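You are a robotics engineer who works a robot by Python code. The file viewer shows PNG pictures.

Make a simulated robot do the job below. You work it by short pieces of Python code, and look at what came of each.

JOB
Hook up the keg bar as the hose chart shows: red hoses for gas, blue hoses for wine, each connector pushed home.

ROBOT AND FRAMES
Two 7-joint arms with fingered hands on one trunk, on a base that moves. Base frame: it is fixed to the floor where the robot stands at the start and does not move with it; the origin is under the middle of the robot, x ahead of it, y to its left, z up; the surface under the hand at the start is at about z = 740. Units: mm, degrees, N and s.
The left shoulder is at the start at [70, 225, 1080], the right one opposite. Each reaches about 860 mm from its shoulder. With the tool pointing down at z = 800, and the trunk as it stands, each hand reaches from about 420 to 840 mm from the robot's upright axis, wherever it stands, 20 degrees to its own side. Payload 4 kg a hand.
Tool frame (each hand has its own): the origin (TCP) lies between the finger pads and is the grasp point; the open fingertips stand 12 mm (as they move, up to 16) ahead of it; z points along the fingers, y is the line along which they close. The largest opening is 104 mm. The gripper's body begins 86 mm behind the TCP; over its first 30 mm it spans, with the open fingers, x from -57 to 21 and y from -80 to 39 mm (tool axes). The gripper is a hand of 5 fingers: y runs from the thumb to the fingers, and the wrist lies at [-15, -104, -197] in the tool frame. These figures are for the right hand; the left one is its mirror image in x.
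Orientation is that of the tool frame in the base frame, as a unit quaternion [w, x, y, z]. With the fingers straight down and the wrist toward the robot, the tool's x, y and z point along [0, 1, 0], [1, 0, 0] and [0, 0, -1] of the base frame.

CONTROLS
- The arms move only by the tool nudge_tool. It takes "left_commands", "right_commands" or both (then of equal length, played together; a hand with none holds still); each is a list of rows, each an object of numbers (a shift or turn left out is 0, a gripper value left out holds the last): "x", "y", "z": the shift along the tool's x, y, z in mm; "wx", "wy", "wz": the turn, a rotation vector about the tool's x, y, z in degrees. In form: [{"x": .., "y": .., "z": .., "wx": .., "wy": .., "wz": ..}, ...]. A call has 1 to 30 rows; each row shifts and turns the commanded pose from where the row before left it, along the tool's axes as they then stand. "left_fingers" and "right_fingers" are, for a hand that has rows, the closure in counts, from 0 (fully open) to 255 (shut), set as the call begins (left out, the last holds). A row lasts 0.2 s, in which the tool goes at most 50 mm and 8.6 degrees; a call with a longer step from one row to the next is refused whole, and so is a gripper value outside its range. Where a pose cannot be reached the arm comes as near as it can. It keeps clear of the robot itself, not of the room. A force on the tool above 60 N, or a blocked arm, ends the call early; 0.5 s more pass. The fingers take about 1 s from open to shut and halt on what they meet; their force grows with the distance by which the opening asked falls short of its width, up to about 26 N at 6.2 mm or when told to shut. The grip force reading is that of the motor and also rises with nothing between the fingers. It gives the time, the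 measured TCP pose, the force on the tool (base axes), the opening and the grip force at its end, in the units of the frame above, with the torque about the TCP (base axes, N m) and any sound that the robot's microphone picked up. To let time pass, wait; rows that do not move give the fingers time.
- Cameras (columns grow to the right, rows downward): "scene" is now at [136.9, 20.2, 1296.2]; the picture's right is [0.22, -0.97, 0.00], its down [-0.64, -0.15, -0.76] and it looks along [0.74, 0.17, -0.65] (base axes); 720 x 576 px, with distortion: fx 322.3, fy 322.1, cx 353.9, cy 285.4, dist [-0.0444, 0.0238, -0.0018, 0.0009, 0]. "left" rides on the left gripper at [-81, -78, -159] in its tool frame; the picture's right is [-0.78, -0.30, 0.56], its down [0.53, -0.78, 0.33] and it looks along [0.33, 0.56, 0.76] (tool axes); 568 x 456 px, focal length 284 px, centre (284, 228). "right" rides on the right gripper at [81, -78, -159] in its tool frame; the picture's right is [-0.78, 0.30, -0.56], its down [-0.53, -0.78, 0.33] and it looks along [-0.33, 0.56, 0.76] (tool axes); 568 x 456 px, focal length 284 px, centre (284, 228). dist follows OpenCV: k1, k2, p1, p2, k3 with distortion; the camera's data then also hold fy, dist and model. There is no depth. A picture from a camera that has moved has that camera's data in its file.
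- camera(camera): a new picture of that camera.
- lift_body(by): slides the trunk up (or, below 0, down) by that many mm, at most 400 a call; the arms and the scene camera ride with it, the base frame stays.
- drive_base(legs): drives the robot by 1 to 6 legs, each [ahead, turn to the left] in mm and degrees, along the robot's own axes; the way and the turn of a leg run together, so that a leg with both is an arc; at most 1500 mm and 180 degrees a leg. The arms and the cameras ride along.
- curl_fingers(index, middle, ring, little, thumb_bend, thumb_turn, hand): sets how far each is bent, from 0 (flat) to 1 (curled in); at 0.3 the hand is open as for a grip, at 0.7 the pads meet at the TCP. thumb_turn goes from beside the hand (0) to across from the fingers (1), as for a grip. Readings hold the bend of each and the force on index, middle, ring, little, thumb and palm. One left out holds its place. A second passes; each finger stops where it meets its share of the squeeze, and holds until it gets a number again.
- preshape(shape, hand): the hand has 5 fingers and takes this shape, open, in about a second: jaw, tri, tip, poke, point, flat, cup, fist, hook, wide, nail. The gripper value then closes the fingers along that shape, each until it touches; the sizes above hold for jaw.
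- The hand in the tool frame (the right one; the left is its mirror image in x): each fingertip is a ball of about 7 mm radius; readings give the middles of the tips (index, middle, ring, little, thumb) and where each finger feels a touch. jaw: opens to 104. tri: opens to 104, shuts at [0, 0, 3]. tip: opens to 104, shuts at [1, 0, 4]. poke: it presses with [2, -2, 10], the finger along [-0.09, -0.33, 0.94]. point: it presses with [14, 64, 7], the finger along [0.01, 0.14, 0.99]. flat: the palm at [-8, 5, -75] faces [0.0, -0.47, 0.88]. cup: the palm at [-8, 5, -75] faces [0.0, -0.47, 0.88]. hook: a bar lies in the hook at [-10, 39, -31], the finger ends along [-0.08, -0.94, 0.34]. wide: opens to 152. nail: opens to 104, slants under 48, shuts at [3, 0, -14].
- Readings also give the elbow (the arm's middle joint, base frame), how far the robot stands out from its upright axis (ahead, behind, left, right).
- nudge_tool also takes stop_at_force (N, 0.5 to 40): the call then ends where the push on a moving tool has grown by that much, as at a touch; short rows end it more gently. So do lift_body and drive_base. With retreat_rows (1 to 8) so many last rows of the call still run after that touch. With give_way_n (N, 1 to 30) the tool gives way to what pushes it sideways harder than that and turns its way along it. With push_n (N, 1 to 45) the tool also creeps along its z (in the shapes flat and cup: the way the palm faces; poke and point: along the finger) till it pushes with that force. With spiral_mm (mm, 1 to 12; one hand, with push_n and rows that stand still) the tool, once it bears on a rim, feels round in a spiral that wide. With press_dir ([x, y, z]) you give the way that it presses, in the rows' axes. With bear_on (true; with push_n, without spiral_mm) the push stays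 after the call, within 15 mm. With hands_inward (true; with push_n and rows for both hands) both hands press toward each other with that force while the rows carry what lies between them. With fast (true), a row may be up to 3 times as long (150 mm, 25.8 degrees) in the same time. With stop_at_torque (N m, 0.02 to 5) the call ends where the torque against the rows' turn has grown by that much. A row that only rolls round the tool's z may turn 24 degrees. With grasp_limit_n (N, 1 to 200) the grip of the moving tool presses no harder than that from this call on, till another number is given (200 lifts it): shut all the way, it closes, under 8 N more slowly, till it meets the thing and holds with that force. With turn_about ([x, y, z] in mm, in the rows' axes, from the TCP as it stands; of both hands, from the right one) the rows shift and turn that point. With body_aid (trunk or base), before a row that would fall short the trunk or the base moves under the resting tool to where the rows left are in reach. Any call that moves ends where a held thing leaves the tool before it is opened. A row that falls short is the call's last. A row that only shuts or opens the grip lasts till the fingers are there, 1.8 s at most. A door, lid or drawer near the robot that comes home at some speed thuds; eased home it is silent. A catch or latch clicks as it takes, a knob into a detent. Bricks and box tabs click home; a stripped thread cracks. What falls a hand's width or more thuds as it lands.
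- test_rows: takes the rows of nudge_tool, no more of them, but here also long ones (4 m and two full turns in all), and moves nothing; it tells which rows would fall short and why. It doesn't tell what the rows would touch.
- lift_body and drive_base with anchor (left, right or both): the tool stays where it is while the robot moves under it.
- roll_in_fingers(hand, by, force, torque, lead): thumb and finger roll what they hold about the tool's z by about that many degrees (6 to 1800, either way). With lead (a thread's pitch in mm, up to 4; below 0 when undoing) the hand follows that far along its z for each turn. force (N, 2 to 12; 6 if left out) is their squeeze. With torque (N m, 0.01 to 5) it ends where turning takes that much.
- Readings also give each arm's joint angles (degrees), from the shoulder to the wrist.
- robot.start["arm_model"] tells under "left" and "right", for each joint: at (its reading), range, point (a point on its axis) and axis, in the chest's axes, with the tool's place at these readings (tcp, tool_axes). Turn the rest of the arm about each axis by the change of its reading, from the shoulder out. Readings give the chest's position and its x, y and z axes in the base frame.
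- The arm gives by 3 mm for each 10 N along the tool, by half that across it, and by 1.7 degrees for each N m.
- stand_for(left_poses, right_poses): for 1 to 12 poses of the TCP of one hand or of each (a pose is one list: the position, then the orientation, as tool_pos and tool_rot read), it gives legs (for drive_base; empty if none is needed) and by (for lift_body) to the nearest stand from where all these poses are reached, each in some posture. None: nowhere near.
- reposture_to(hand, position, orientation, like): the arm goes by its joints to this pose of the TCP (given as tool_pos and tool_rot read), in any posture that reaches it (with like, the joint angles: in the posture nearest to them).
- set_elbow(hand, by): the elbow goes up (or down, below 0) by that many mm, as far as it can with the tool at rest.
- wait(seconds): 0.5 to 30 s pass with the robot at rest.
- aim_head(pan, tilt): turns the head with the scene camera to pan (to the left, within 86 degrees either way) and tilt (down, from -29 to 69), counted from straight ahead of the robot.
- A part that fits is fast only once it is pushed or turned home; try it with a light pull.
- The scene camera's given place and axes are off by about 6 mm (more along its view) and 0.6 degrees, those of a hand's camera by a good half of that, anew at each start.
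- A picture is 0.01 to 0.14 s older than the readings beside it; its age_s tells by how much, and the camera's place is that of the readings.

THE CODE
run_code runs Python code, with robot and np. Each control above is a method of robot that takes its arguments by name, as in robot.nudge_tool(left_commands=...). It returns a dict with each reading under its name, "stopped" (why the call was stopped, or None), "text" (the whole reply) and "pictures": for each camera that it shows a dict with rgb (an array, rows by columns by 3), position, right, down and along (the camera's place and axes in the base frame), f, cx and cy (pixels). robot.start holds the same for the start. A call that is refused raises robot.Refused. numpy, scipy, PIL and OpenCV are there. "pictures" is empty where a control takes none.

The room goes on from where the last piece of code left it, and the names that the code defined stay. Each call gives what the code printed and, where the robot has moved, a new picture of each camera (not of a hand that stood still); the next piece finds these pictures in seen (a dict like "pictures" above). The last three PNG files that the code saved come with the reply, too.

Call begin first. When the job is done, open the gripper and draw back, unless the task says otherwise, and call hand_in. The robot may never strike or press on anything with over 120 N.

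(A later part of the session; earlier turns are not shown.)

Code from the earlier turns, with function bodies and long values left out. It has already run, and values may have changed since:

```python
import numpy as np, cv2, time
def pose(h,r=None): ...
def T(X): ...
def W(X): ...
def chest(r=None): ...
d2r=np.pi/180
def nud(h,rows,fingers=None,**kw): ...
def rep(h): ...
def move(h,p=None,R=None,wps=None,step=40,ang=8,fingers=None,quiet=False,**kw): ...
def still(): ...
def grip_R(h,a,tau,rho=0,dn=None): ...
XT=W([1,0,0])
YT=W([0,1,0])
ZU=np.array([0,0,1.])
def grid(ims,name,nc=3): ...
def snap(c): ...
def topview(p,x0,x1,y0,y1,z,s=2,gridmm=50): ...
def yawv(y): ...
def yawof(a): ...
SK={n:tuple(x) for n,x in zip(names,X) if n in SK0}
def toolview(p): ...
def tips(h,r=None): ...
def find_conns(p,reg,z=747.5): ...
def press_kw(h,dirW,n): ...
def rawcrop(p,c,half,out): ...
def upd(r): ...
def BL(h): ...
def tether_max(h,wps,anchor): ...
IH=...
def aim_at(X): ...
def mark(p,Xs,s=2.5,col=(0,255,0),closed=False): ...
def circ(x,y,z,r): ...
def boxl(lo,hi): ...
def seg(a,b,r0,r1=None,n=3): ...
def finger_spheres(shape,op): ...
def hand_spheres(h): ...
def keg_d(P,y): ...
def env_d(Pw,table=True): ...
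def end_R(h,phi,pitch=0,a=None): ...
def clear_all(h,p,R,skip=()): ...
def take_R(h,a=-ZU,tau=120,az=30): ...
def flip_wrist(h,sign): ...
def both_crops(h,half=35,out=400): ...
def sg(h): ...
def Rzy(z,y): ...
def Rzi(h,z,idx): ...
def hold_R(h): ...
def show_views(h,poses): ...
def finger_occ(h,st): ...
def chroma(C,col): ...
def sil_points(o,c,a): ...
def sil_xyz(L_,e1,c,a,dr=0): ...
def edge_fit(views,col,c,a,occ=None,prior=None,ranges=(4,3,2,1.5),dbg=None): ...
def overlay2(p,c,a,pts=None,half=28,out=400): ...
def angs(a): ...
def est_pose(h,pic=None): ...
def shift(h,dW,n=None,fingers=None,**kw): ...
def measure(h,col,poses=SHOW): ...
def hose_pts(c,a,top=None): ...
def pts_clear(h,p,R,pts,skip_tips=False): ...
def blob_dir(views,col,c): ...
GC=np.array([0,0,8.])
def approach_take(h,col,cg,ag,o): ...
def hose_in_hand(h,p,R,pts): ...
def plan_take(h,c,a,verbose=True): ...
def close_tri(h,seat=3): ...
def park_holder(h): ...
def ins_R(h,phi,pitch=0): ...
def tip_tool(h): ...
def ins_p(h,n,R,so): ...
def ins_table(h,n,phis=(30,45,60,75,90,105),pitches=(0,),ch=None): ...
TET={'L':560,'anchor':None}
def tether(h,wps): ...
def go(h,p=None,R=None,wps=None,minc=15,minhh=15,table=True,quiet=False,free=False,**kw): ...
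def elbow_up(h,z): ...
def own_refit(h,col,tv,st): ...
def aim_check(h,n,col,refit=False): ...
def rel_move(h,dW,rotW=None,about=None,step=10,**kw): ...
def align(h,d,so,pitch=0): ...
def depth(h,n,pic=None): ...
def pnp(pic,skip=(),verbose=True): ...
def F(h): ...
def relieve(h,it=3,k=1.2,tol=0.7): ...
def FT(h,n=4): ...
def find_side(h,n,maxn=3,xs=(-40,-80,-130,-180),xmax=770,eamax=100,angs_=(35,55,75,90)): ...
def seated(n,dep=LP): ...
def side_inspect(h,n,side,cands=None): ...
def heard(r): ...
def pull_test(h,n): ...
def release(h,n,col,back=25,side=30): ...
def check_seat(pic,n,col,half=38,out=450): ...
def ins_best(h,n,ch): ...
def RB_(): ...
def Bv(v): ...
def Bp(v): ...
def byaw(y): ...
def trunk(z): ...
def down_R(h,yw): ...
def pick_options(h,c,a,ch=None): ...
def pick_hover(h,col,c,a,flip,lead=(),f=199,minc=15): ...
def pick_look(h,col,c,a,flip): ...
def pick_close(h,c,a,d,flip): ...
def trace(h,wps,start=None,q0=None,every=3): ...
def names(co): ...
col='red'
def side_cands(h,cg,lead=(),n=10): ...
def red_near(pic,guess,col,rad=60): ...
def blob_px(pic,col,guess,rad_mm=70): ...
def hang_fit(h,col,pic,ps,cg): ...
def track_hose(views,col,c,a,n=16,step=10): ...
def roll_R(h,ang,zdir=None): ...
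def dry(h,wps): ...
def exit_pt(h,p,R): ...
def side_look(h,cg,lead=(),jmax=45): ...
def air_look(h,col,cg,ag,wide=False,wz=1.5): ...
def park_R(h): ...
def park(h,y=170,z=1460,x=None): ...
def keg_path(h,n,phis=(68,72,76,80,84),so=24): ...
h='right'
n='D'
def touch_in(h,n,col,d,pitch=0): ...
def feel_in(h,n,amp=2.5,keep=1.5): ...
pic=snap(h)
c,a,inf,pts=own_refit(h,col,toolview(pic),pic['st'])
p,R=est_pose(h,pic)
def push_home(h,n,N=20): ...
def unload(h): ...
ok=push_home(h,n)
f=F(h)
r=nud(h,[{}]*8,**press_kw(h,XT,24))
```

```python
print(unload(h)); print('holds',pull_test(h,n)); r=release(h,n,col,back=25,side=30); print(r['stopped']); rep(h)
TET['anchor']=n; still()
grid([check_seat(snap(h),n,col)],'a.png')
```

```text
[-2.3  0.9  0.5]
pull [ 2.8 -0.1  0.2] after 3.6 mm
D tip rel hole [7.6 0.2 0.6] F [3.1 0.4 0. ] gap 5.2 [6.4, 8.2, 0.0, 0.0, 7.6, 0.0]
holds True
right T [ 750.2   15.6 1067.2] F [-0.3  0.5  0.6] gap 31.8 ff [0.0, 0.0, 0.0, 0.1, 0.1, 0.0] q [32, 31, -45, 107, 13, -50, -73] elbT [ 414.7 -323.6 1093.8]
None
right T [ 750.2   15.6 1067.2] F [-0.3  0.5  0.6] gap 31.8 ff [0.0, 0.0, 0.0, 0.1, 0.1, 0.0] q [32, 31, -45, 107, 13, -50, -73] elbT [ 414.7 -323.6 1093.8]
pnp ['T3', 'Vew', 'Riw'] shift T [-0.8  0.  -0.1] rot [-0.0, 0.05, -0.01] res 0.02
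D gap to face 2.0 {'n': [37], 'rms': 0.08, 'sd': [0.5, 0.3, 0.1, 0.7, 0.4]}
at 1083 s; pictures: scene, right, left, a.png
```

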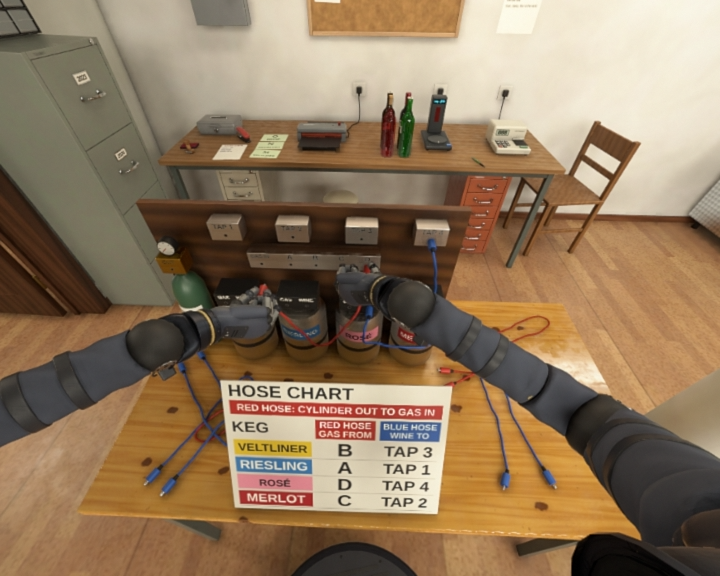

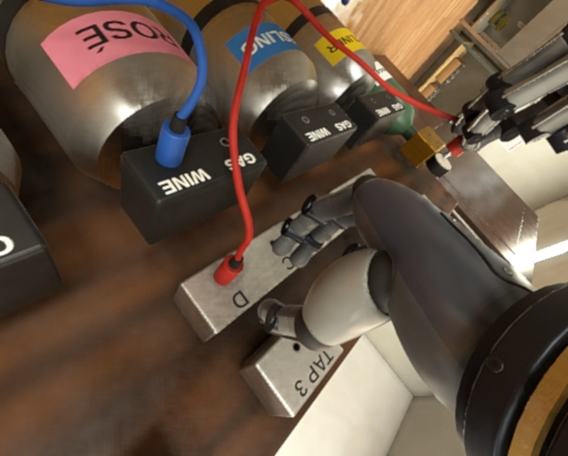

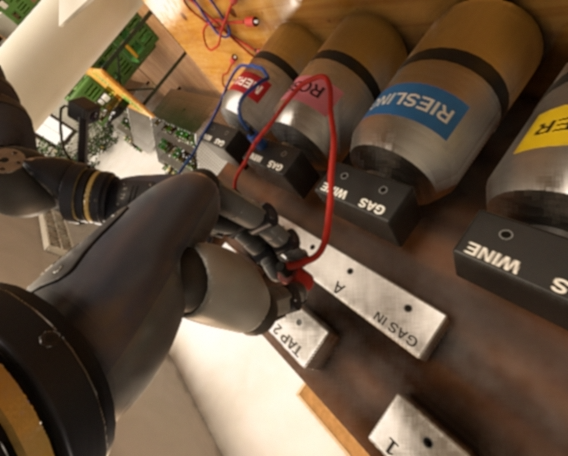

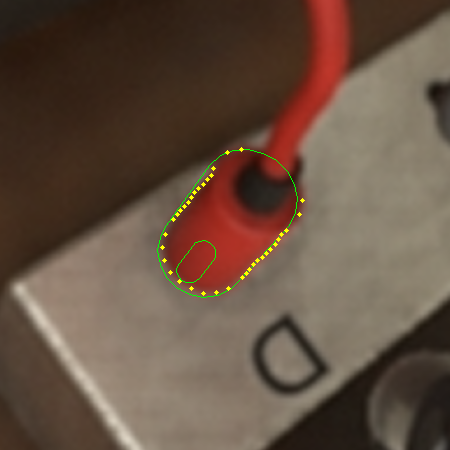

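```python
p,R=pose(h); go(h,wps=[(p-XT*35+ZU*25,R),(p-XT*50+ZU*140,R)],free=True,minc=8,quiet=True,step=20)
w=side_inspect(h,'D',-1)
if w:
    go(h,wps=w,free=True); still(); pic=snap(h); grid([check_seat(pic,'D',col,half=30,out=560)],'a.png')
```

```text
[ 730.   102.5 1084.5] (-15, 20, 170, (60, 228)) hand 40 taps#0 arm 85 self 125 hh 76 jump 10 m 16 fail None q [67, 10, -46, 53, 81, -99, -148]
right T [ 730.1  102.8 1084.9] F [-0.4  0.1 -1.3] gap 31.8 ff [0.0, 0.0, 0.0, 0.0, 0.1, 0.0] q [70, 12, -52, 54, 86, -96, -148] elbT [ 528.8 -189.7 1228.4]
D gap to face -0.7 {'n': [33], 'rms': 0.2, 'sd': [0.1, 0.1, 0.3, 0.4, 1.0]}
at 1088 s; pictures: scene, right, a.png
```

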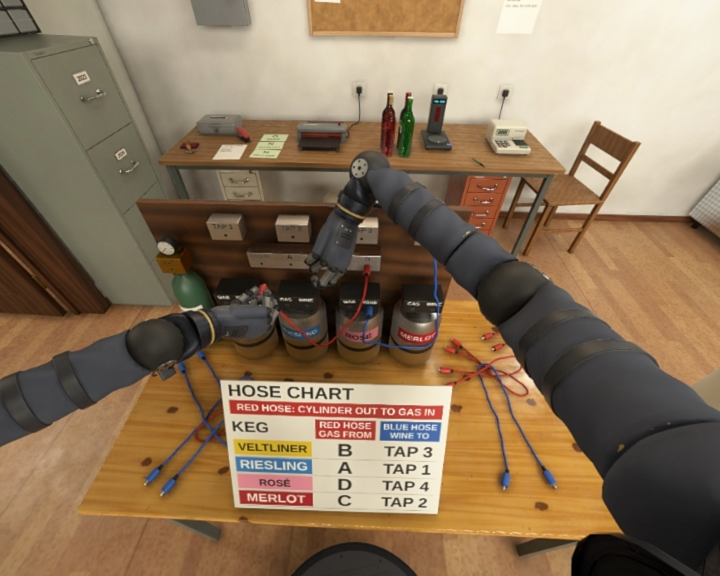

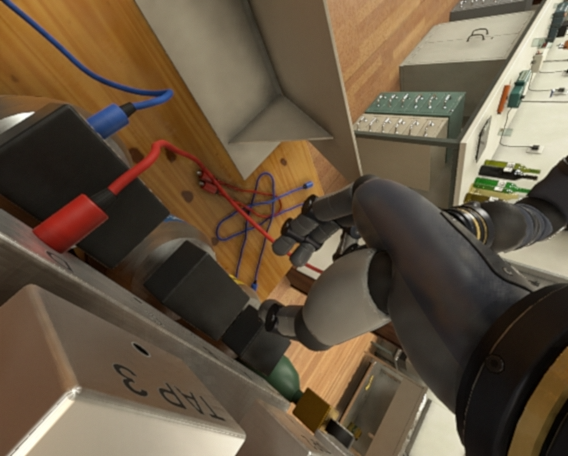

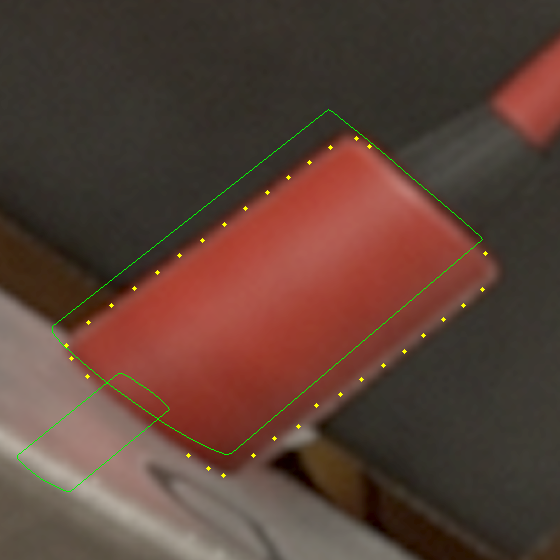

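```python
p,R=pose('right'); go('right',wps=[(p+ZU*110-XT*30,R),(W([680,-170,1220]),ins_R('right',30))],free=True,quiet=True)
h='left'; n='Rog'; wps=keg_path(h,n)
go('left',wps=[(W([660,130,1090]),ins_R('left',50)),wps[0]],step=20,ang=7,quiet=True)
elbow_up('left',1200)
go('left',wps=wps[1:],minc=10,step=15)
d,J=aim_check(h,n,col,refit=True); p,R=pose(h); c=p+R@IH[h][0]
gam=lambda I:(255*(I/255.)**0.75).astype(np.uint8)
grid([J,gam(rawcrop(snap('right'),c,90,560)),gam(rawcrop(snap('scene'),c,90,560))],'a.png')
```

```text
keg path phi 76 clear 13
left T [683.5  39.8 959.6] F [-0.6 -1.1 -0.1] gap 4.6 ff [6.4, 4.9, 0.0, 0.0, 7.4, 0.0] q [58, 7, -96, 86, 12, -65, -81] elbT [ 391.3  314.  1154.6]
own refit dc [-0.1  0.7 -0.1] ax 4.5 ay 0.3 (was ax 5.8 ay -4.3) {'n': [14], 'rms': 0.1, 'sd': [0.2, 0.2, 0.4, 1.1, 0.9]}
hole score 0.95 seen offset (right,up) -0.9 -0.6 | tip->hole T [24.1  1.1  4.1] | axis yaw 0.2 pitch up -6.7
at 1097 s; pictures: scene, right, left, a.png
```

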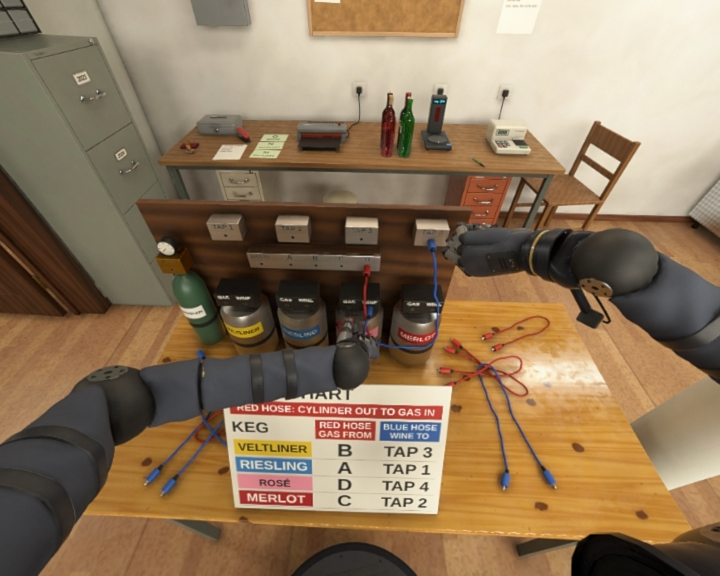

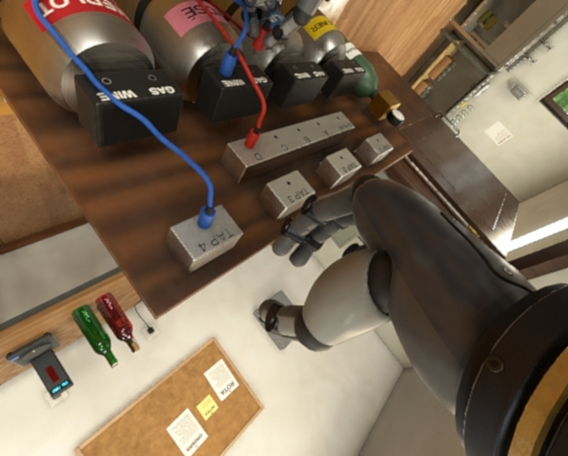

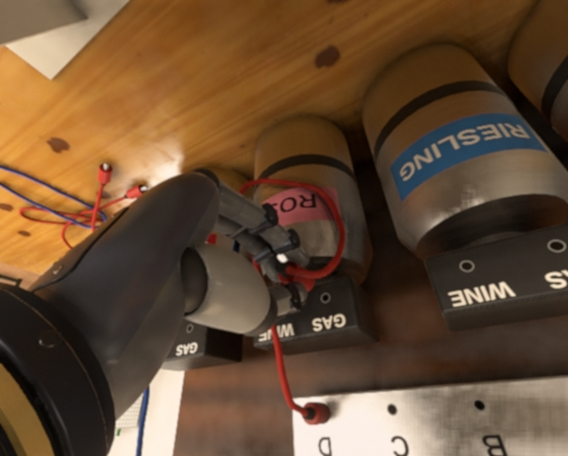

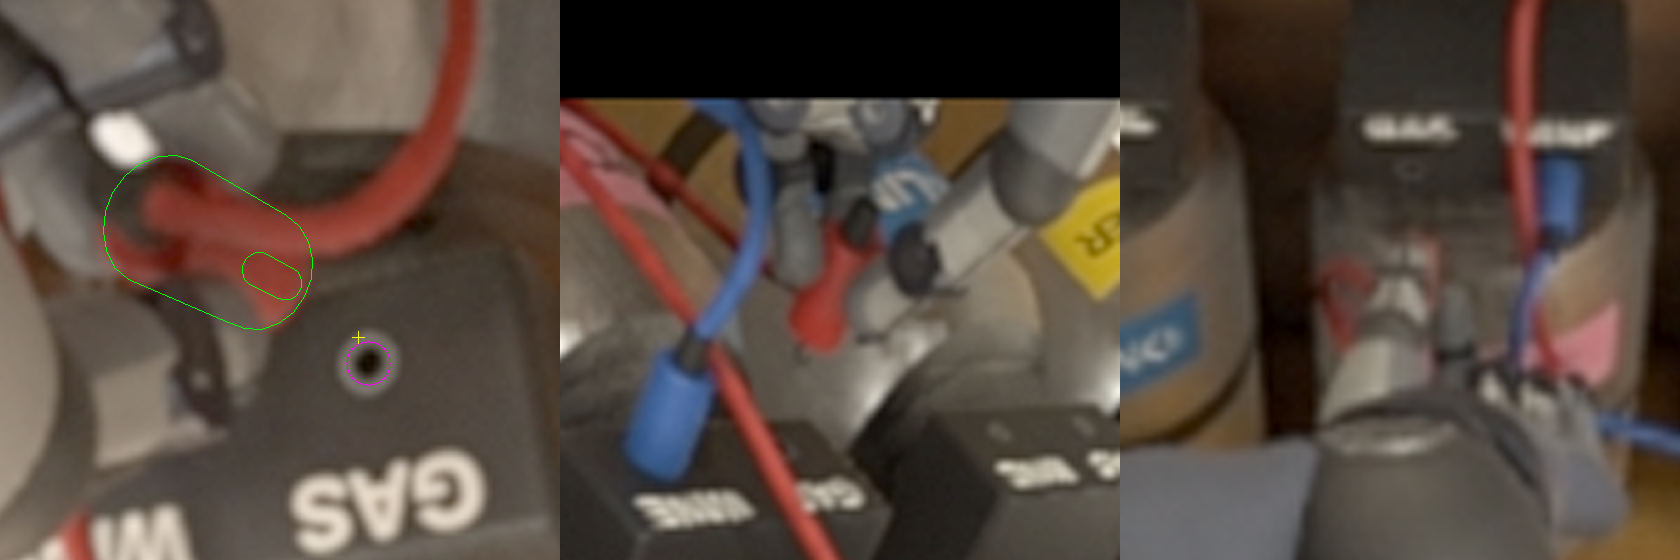

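```python
def avec(ax,ay): a=np.array([np.tan(ax*d2r),np.tan(ay*d2r),1.]); return a/np.linalg.norm(a)
IH['left']=(IH['left'][0]-np.array([-0.1,0.7,-0.1]),avec(5.8,-4.3)); print(IH['left'][0],angs(IH['left'][1]))
d,J0=aim_check(h,n,col)
dd,J=touch_in(h,n,col,d,2); p,R=pose(h); c=p+R@IH[h][0]
grid([J0,J,gam(rawcrop(snap('right'),c+XT*10,50,560))],'a.png')
```

```text
[-2.   0.   9.8] ax 5.8 ay -4.3
own refit dc [ 0.1  0.7 -0.2] ax 4.5 ay 0.1 (was ax 5.8 ay -4.3) {'n': [14], 'rms': 0.12, 'sd': [0.2, 0.2, 0.4, 0.9, 0.8]}
hole score 0.94 seen offset (right,up) -0.9 -0.6 | tip->hole T [23.7  1.1  1.5] | axis yaw -0.0 pitch up -2.0
own refit dc [ 0.4  0.5 -0.3] ax 5.6 ay -3.4 (was ax 5.8 ay -4.3) {'n': [13], 'rms': 0.17, 'sd': [0.2, 0.2, 0.4, 0.8, 0.6]}
hole score 0.87 seen offset (right,up) -0.4 -0.9 | tip->hole T [12.4 -1.1 -0.3] | axis yaw -0.1 pitch up -2.0
STOPPED: stopped in row 7 (left hand): the force on the tool changed by as much as was asked; the commanded pose now li
stopped stopped in row 7 (left hand): the force on the tool changed by as much as was asked; the commanded pose now lies on the row's line, as far along as the tool got
Rog tip rel hole [ 0.6  0.1 -1.7] F [-4.4  1.4 -0.8] gap 2.7 [10.0, 8.3, 0.1, 0.1, 12.8, 0.0]
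at 1104 s; pictures: scene, left, a.png
```

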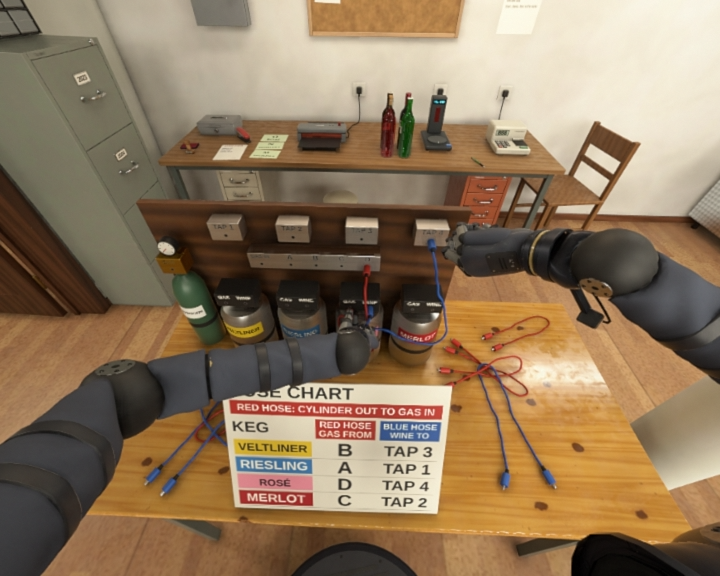

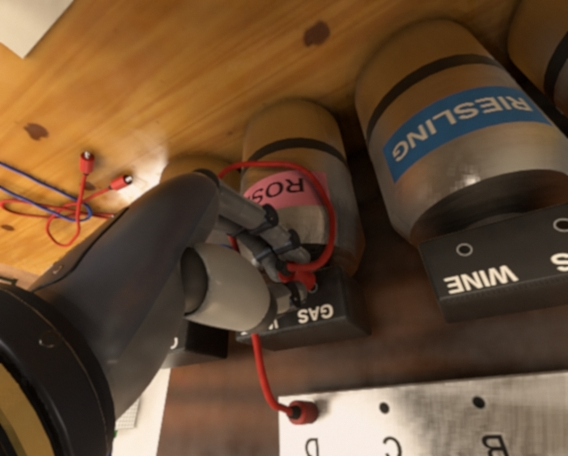

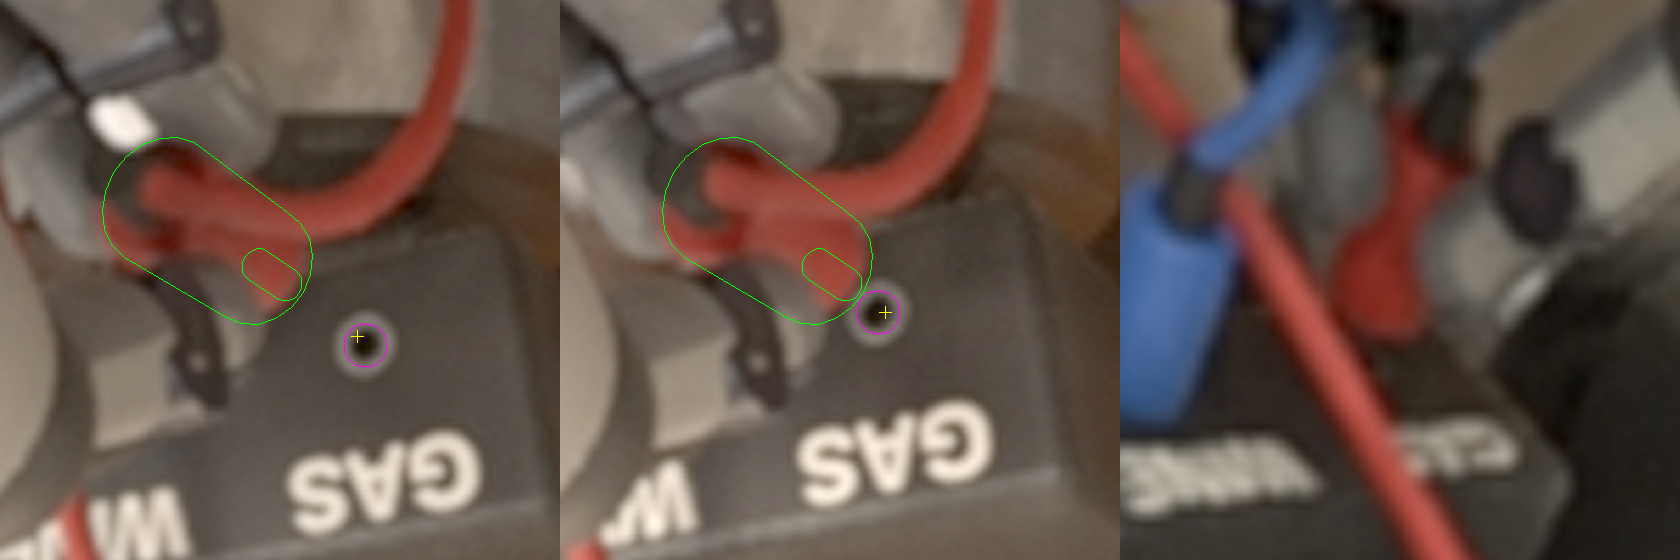

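```python
pic=snap(h); print(tips(h)[[0,1,4]].tolist()); tv=toolview(pic)
c,a=IH[h]
pr=snap('right'); p,R=est_pose(h,pic)
grid([gam(rawcrop(tv,c+a*10,25,600)),gam(overlay2(tv,c,a,None,25,600)),gam(overlay2(pr,p+R@c,R@a,None,35,600))],'a.png')
```

```text
[[-10.3, 10.3, 4.6], [7.8, 8.6, 4.1], [0.9, -9.7, 3.0]]
at 1104 s; pictures: a.png
```

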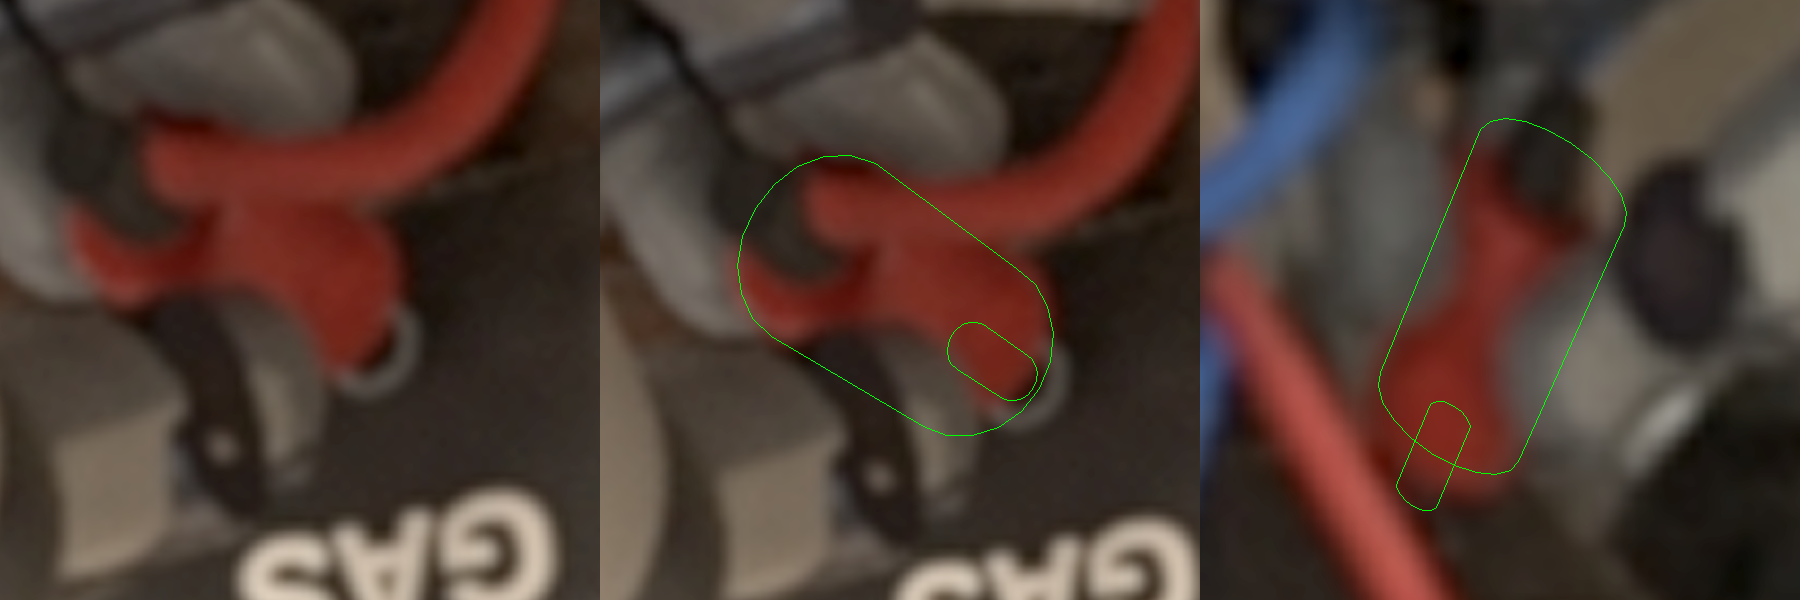

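```python
def peck(h,n,dy,dz):
    f=F(h); shift(h,XT*(f[0]/1.6-1.5),n=2); shift(h,W([0,dy,dz]),n=1)
    r=shift(h,XT*10,n=10,stop_at_force=3)
    r=nud(h,[{}]*6,**press_kw(h,XT,5)); return depth(h,n)
dd=peck(h,n,0,1.8); pic=snap(h); tv=toolview(pic); grid([gam(overlay2(tv,*IH[h],None,25,600))],'a.png')
```

```text
STOPPED: stopped in row 6 (left hand): the force on the tool changed by as much as was asked; the commanded pose now li
Rog tip rel hole [2.3 1.  0.5] F [-4.   1.   1.3] gap 2.6 [9.9, 8.4, 0.0, 0.1, 13.3, 0.0]
at 1109 s; pictures: scene, a.png
```

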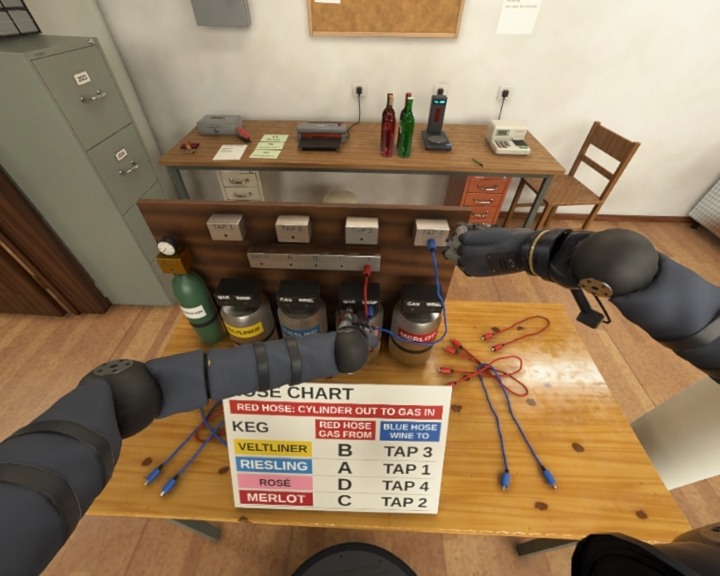

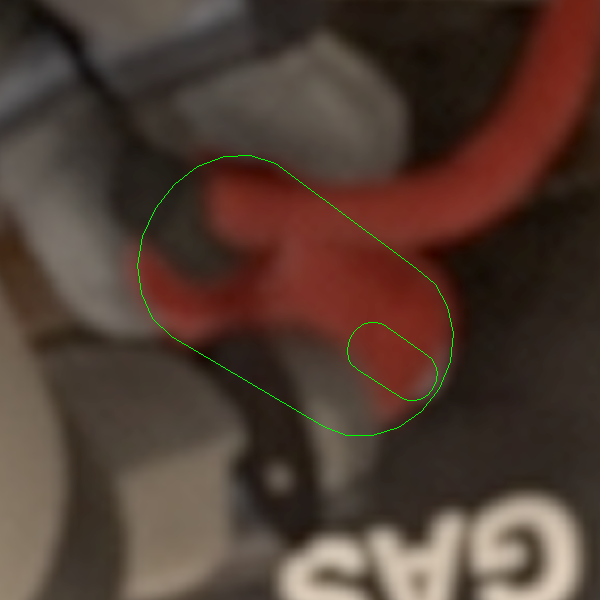

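```python
def follow_in(h,n,N=7,it=3):
    for i in range(it):
        f=F(h); 
        if np.hypot(f[1],f[2])>0.6: shift(h,W([0,*np.clip(f[1:]/1.2*0.8,-2,2)]),n=1)
        nud(h,[{}]*5,**press_kw(h,XT,N)); dd=depth(h,n)
        if dd[0]>4.2: break
    return dd
dd=follow_in(h,n); print(F(h)); pic=snap(h); tv=toolview(pic); grid([gam(overlay2(tv,*IH[h],None,25,600))],'a.png')
```

```text
Rog tip rel hole [3.5 0.9 1.4] F [-6.5  0.7  0.4] gap 2.7 [10.0, 9.1, 0.1, 0.1, 13.3, 0.0]
Rog tip rel hole [3.8 1.3 0. ] F [-6.1  1.6  0. ] gap 2.7 [10.3, 9.8, 0.0, 0.0, 13.0, 0.0]
Rog tip rel hole [ 3.8  1.5 -0.1] F [-7.6  0.2 -0.2] gap 2.7 [10.3, 9.7, 0.0, 0.0, 13.0, 0.0]
[-6.9  0.7 -0.3]
at 1117 s; pictures: scene, a.png
```

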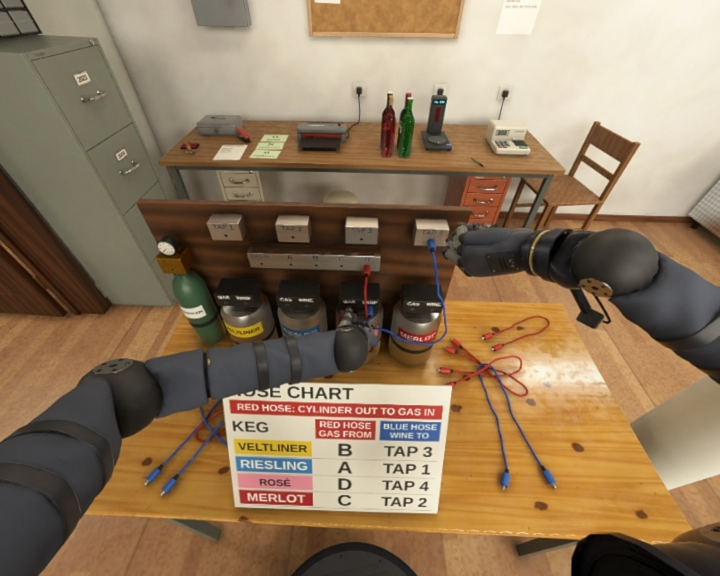

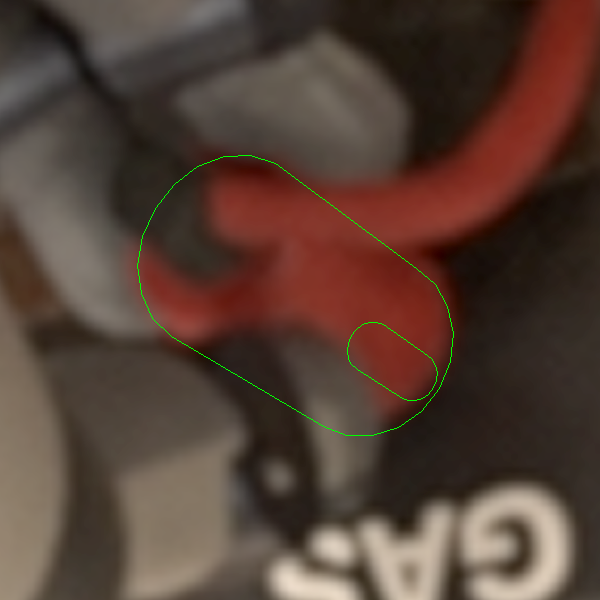

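```python
def push_home(h,n,Ns=(20,24,27)):
    nud(h,[{}]*2,fingers=255,grasp_limit_n=20)
    for N in Ns:
        r=nud(h,[{}]*8,**press_kw(h,XT,N)); ok=any('snap' in l for l in heard(r)); dd=depth(h,n)
        if ok or r['stopped'] or dd[0]>11.5: break
        r=nud(h,[{}]*3); f=T(r[h+'_mean force'])
        if any('snap' in l for l in heard(r)): ok=True;break
        r=shift(h,W([0,*np.clip(f[1:]*0.5,-1.5,1.5)]),n=1)
        if any('snap' in l for l in heard(r)): ok=True;break
    return ok
ok=push_home(h,n); print(ok); pic=snap(h); tv=toolview(pic); grid([gam(overlay2(tv,*IH[h],None,25,600))],'a.png')
```

```text
>> heard: snap
Rog tip rel hole [11.1 -0.   0.7] F [-18.5   1.7   0. ] gap 2.9 [16.5, 19.4, 0.0, 0.1, 21.4, 0.0]
True
at 1119 s; pictures: scene, left, a.png
```

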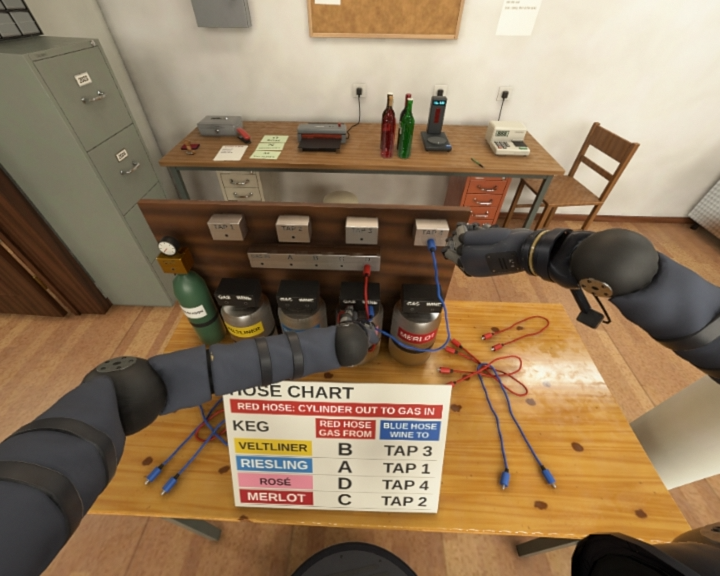

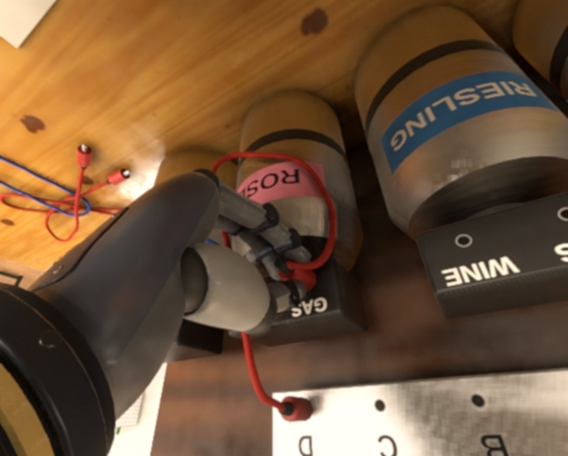

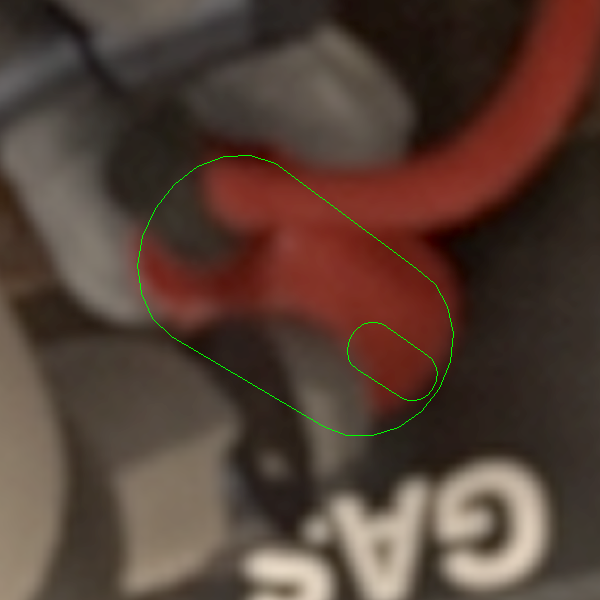

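```python
print(unload(h)); print('holds',pull_test(h,n)); r=release(h,n,col,back=30,side=10); print(r['stopped']); rep(h)
TET['anchor']=None; TET['L']=0; still(); p,R=pose(h); print(clear_all(h,p,R))
grid([check_seat(snap(h),n,col,out=560),gam(rawcrop(snap('right'),W(SK[n])-XT*35,60,560))],'a.png')
```

```text
[-0.3 -2.7 -0. ]
pull [ 2.9 -0.3  0.4] after 3.2 mm
Rog tip rel hole [9.1 2.2 0.8] F [ 2.4 -0.3  0. ] gap 2.7 [6.0, 5.6, 0.1, 0.0, 8.1, 0.0]
holds True
left T [683.4  30.3 968.8] F [ 0.7 -0.5 -0.2] gap 32.9 ff [0.1, 0.0, 0.0, 0.0, 0.0, 0.0] q [59, 6, -95, 86, 13, -66, -82] elbT [ 396.1  307.1 1157.3]
None
left T [683.4  30.3 968.8] F [ 0.7 -0.5 -0.2] gap 32.9 ff [0.1, 0.0, 0.0, 0.0, 0.0, 0.0] q [59, 6, -95, 86, 13, -66, -82] elbT [ 396.1  307.1 1157.3]
{'table': 180.85998416473478, 'board': 138.7272358078103, 'taps': 154.40560348504115, 'manif': 108.51068616447249, 'heads': 41.7272358078103, 'kegs': 43.86065234682951, 'cyl': 363.8068582226813, 'chart': 20.635000768372585, 'pillar': 703.2891488469792, 'plugs': 0.1253505062968543}
pnp ['B', 'C', 'Riw'] shift T [0.2 0.7 1.2] rot [-0.01, -0.09, 0.14] res 0.06
Rog gap to face -0.3 {'n': [25], 'rms': 0.08, 'sd': [0.6, 0.1, 0.2, 0.7, 0.8]}
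at 1131 s; pictures: scene, right, left, a.png
```

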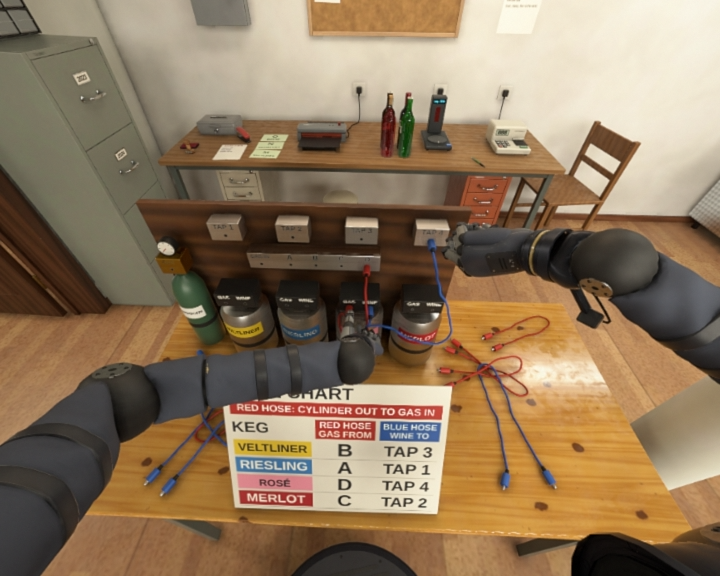

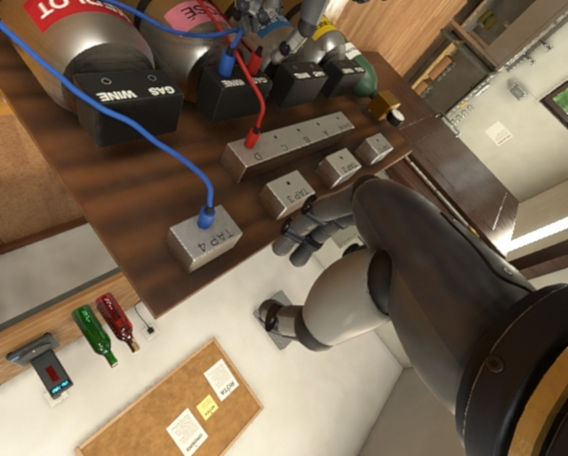

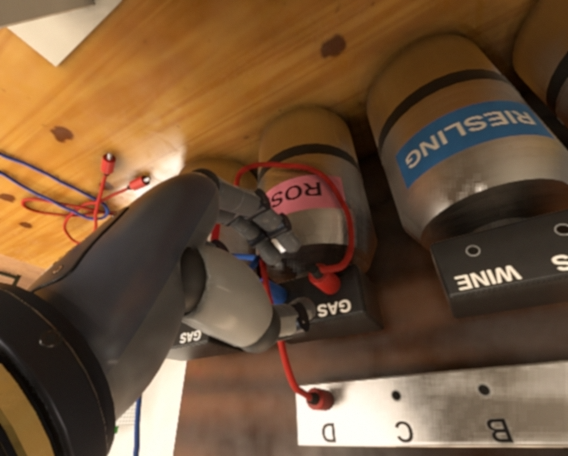

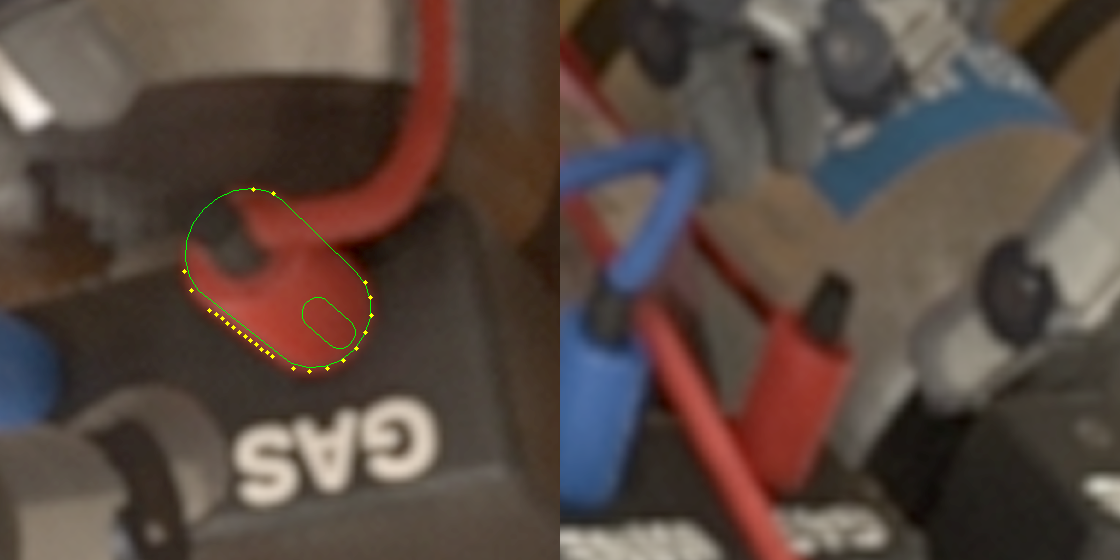

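```python
p,R=pose(h)
r=move(h,wps=[(p-XT*12+YT*8+ZU*8,R),(p-XT*20+YT*14+ZU*60,R),(p-XT*20+YT*14+ZU*110,R)],step=8,stop_at_force=3); print(r['stopped'])
if not r['stopped']: go(h,W([660,200,1220]),ins_R(h,30),free=True,quiet=True)
ps=snap('scene'); grid([gam(rawcrop(ps,W([740,0,960]),260,900))],'a.png')
```

```text
left T [ 665.    44.4 1078.4] F [-0.  -0.2 -0.8] gap 32.9 ff [0.0, 0.1, 0.1, 0.0, 0.1, 0.0] q [67, 11, -88, 103, 22, -79, -85] elbT [ 404.8  341.3 1207. ]
None
at 1138 s; pictures: scene, left, a.png
```

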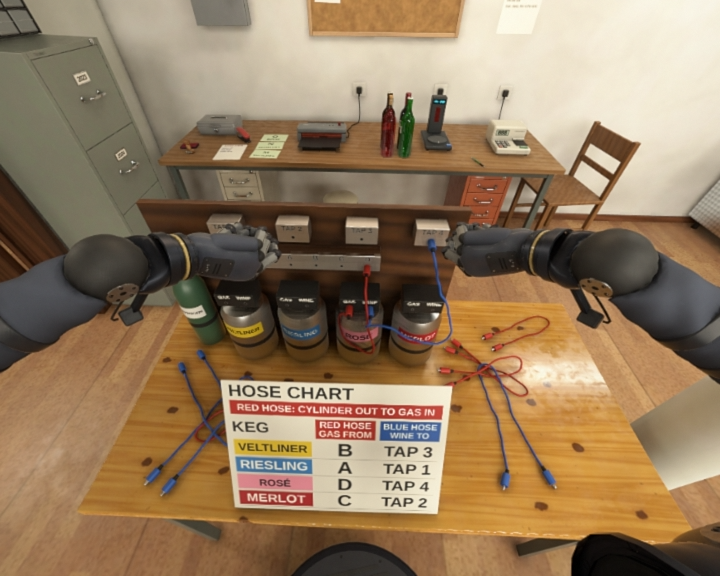

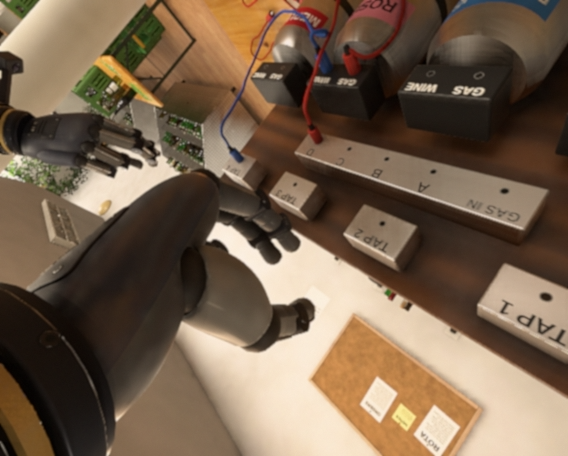

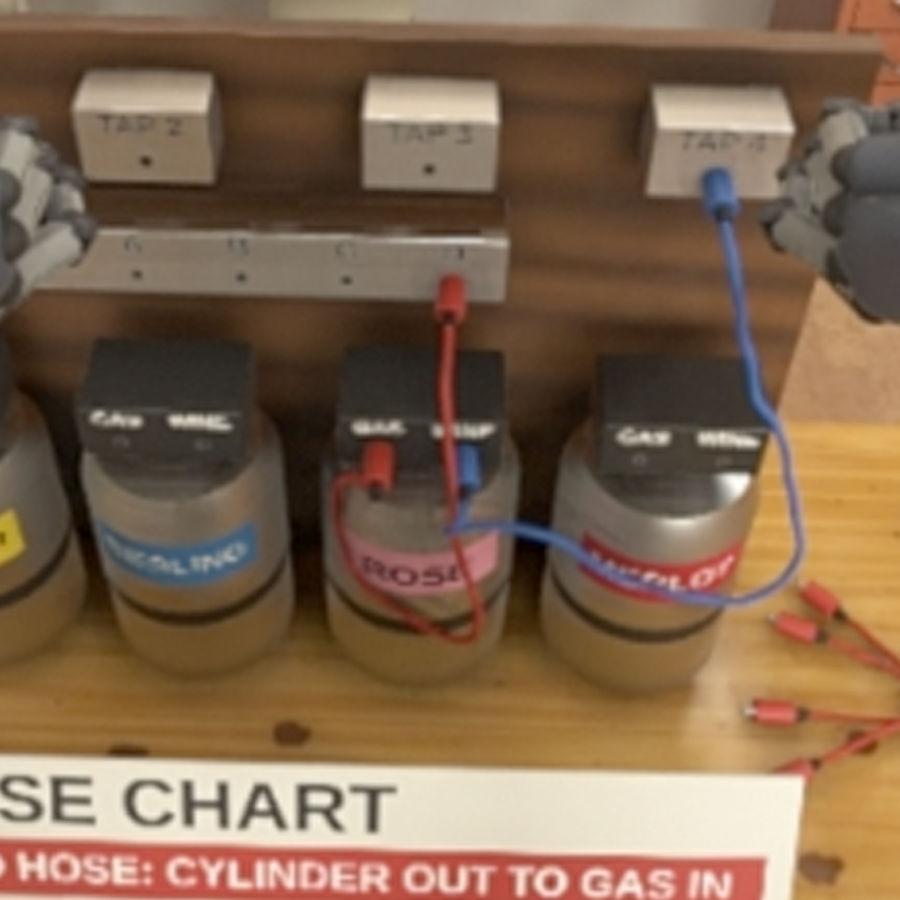

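```python
h='right'
ch=(np.array([*chest()[0][:2],1230.]),chest()[1])
for x_,y_,yw in((825,-374,117),(786,-393,115),(702,-224,85),(655,-228,117),(795,-271,42),(770,-250,66),(441,-414,-170),(433,-315,154)):
    print(x_,y_,yw); pick_options(h,W([x_,y_,747.8]),yawv(yw),ch)
```

```text
825 -374 117
flip 1 hand 123 board
flip -1 hand 60 board
786 -393 115
flip 1 hand 145 board | neg m 35 arm 138 self 149 [32, 36, 2, 37, 62, -51, -57] | pos m 35 arm 138 self 149 [32, 36, 2, 37, -118, 51, 123]
flip -1 hand 68 board
702 -224 85
flip 1 hand 22 kegs | neg m 53 arm 60 self 120 [7, 30, -14, 90, 9, -56, 36]
flip -1 hand -24 board
655 -228 117
flip 1 hand 41 kegs | neg m 37 arm 83 self 71 [0, 14, 14, 93, 33, -62, -32] | pos m 21 arm 107 self 202 [24, 62, -60, 93, -143, 26, -148]
flip -1 hand -46 kegs | neg m 14 arm -48 self 104 [74, -8, 133, 42, -142, -80, 147] | pos m 24 arm -48 self 147 [70, 25, -120, 42, -71, 90, 1]
795 -271 42
flip 1 hand -27 kegs | neg m 33 arm -8 self 70 [29, 10, 3, 59, -26, -66, 60] | pos m 29 arm -8 self 167 [71, 36, -118, 59, -132, 56, -64]
flip -1 hand 8 board
770 -250 66
flip 1 hand -27 kegs | neg m 39 arm 36 self 78 [19, 17, -3, 73, -7, -60, 40] | pos m 18 arm 36 self 180 [76, 42, -127, 73, -145, 44, -66]
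flip -1 hand -6 kegs
441 -414 -170
flip 1 hand 194 pillar | neg m 25 arm 138 self 174 [-26, 46, 21, 82, 88, -90, -114] | pos m 25 arm 138 self 174 [-26, 46, 21, 82, -92, 90, 66]
flip -1 hand 115 chart | neg m 27 arm 112 self 49 [-28, 8, 22, 116, -21, -84, 78] | pos m 10 arm 112 self 195 [61, 75, -127, 116, -154, 79, -13]
433 -315 154
flip 1 hand 117 chart | neg m 32 arm 138 self 82 [-29, 16, 35, 106, 67, -82, -82] | pos m 32 arm 138 self 82 [-29, 16, 35, 106, -113, 82, 98]
flip -1 hand 4 chart | neg m 11 arm 1 self 185 [73, 54, -134, 112, 66, -81, -160] | pos m 26 arm 1 self 185 [61, 59, -118, 112, -119, 88, 16]
at 1138 s; pictures: none, as the robot has not moved
```

```python
go('left',W([620,330,1330]),Rzi('left',W([1,-.5,-.3]),-ZU),free=True,quiet=True)
c0=W([786,-393,747.8]); a0=yawv(115); Rp=grip_R(h,a0,0,-2)
go('right',W([680,-300,1300]),ins_R('right',30),free=True,quiet=True)
trunk(1230); upd(robot.preshape(shape='nail',hand=h))
dry(h,[(W([720,-393,1000]),Rp),(c0+ZU*110,Rp)])
go(h,wps=[(W([720,-393,1000]),Rp),(c0+ZU*110,Rp)],fingers=199,free=True); upd(robot.aim_head(pan=-35,tilt=45)); still()
pic=snap(h); reg=(600,920,-560,-180); cs=find_conns(pic,reg)
for c_ in cs: print(c_[0],T(c_[1]),'%.0f'%yawof(c_[2]))
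grid([topview(pic,*reg,747.5,2.5)],'a.png')
```

```text
right [720, -393, 1000] hand 146 board#21 arm 231 self 214 hh 540 jump 6 m 20 fail None q [14, 66, 5, 90, 75, -70, -15]
right [786, -393, 858] hand 123 table#22 arm 217 self 174 hh 629 jump 5 m 46 fail None q [27, 47, -4, 63, 64, -62, -35]
right T [ 786.6 -391.6  858.5] F [ 0.3 -0.7  0.7] gap 22.8 ff [0.0, 0.0, 0.0, 0.0, 0.1, 0.0] q [28, 52, -14, 63, 72, -56, -31] elbT [ 379.4 -433.8 1059.5]
red [ 827.1 -373.3  747.5] 117
red [ 798.4 -269.2  747.5] 43
red [ 787.7 -392.3  747.5] 116
red [ 772.7 -247.   747.5] 67
at 1150 s; pictures: scene, right, left, a.png
```

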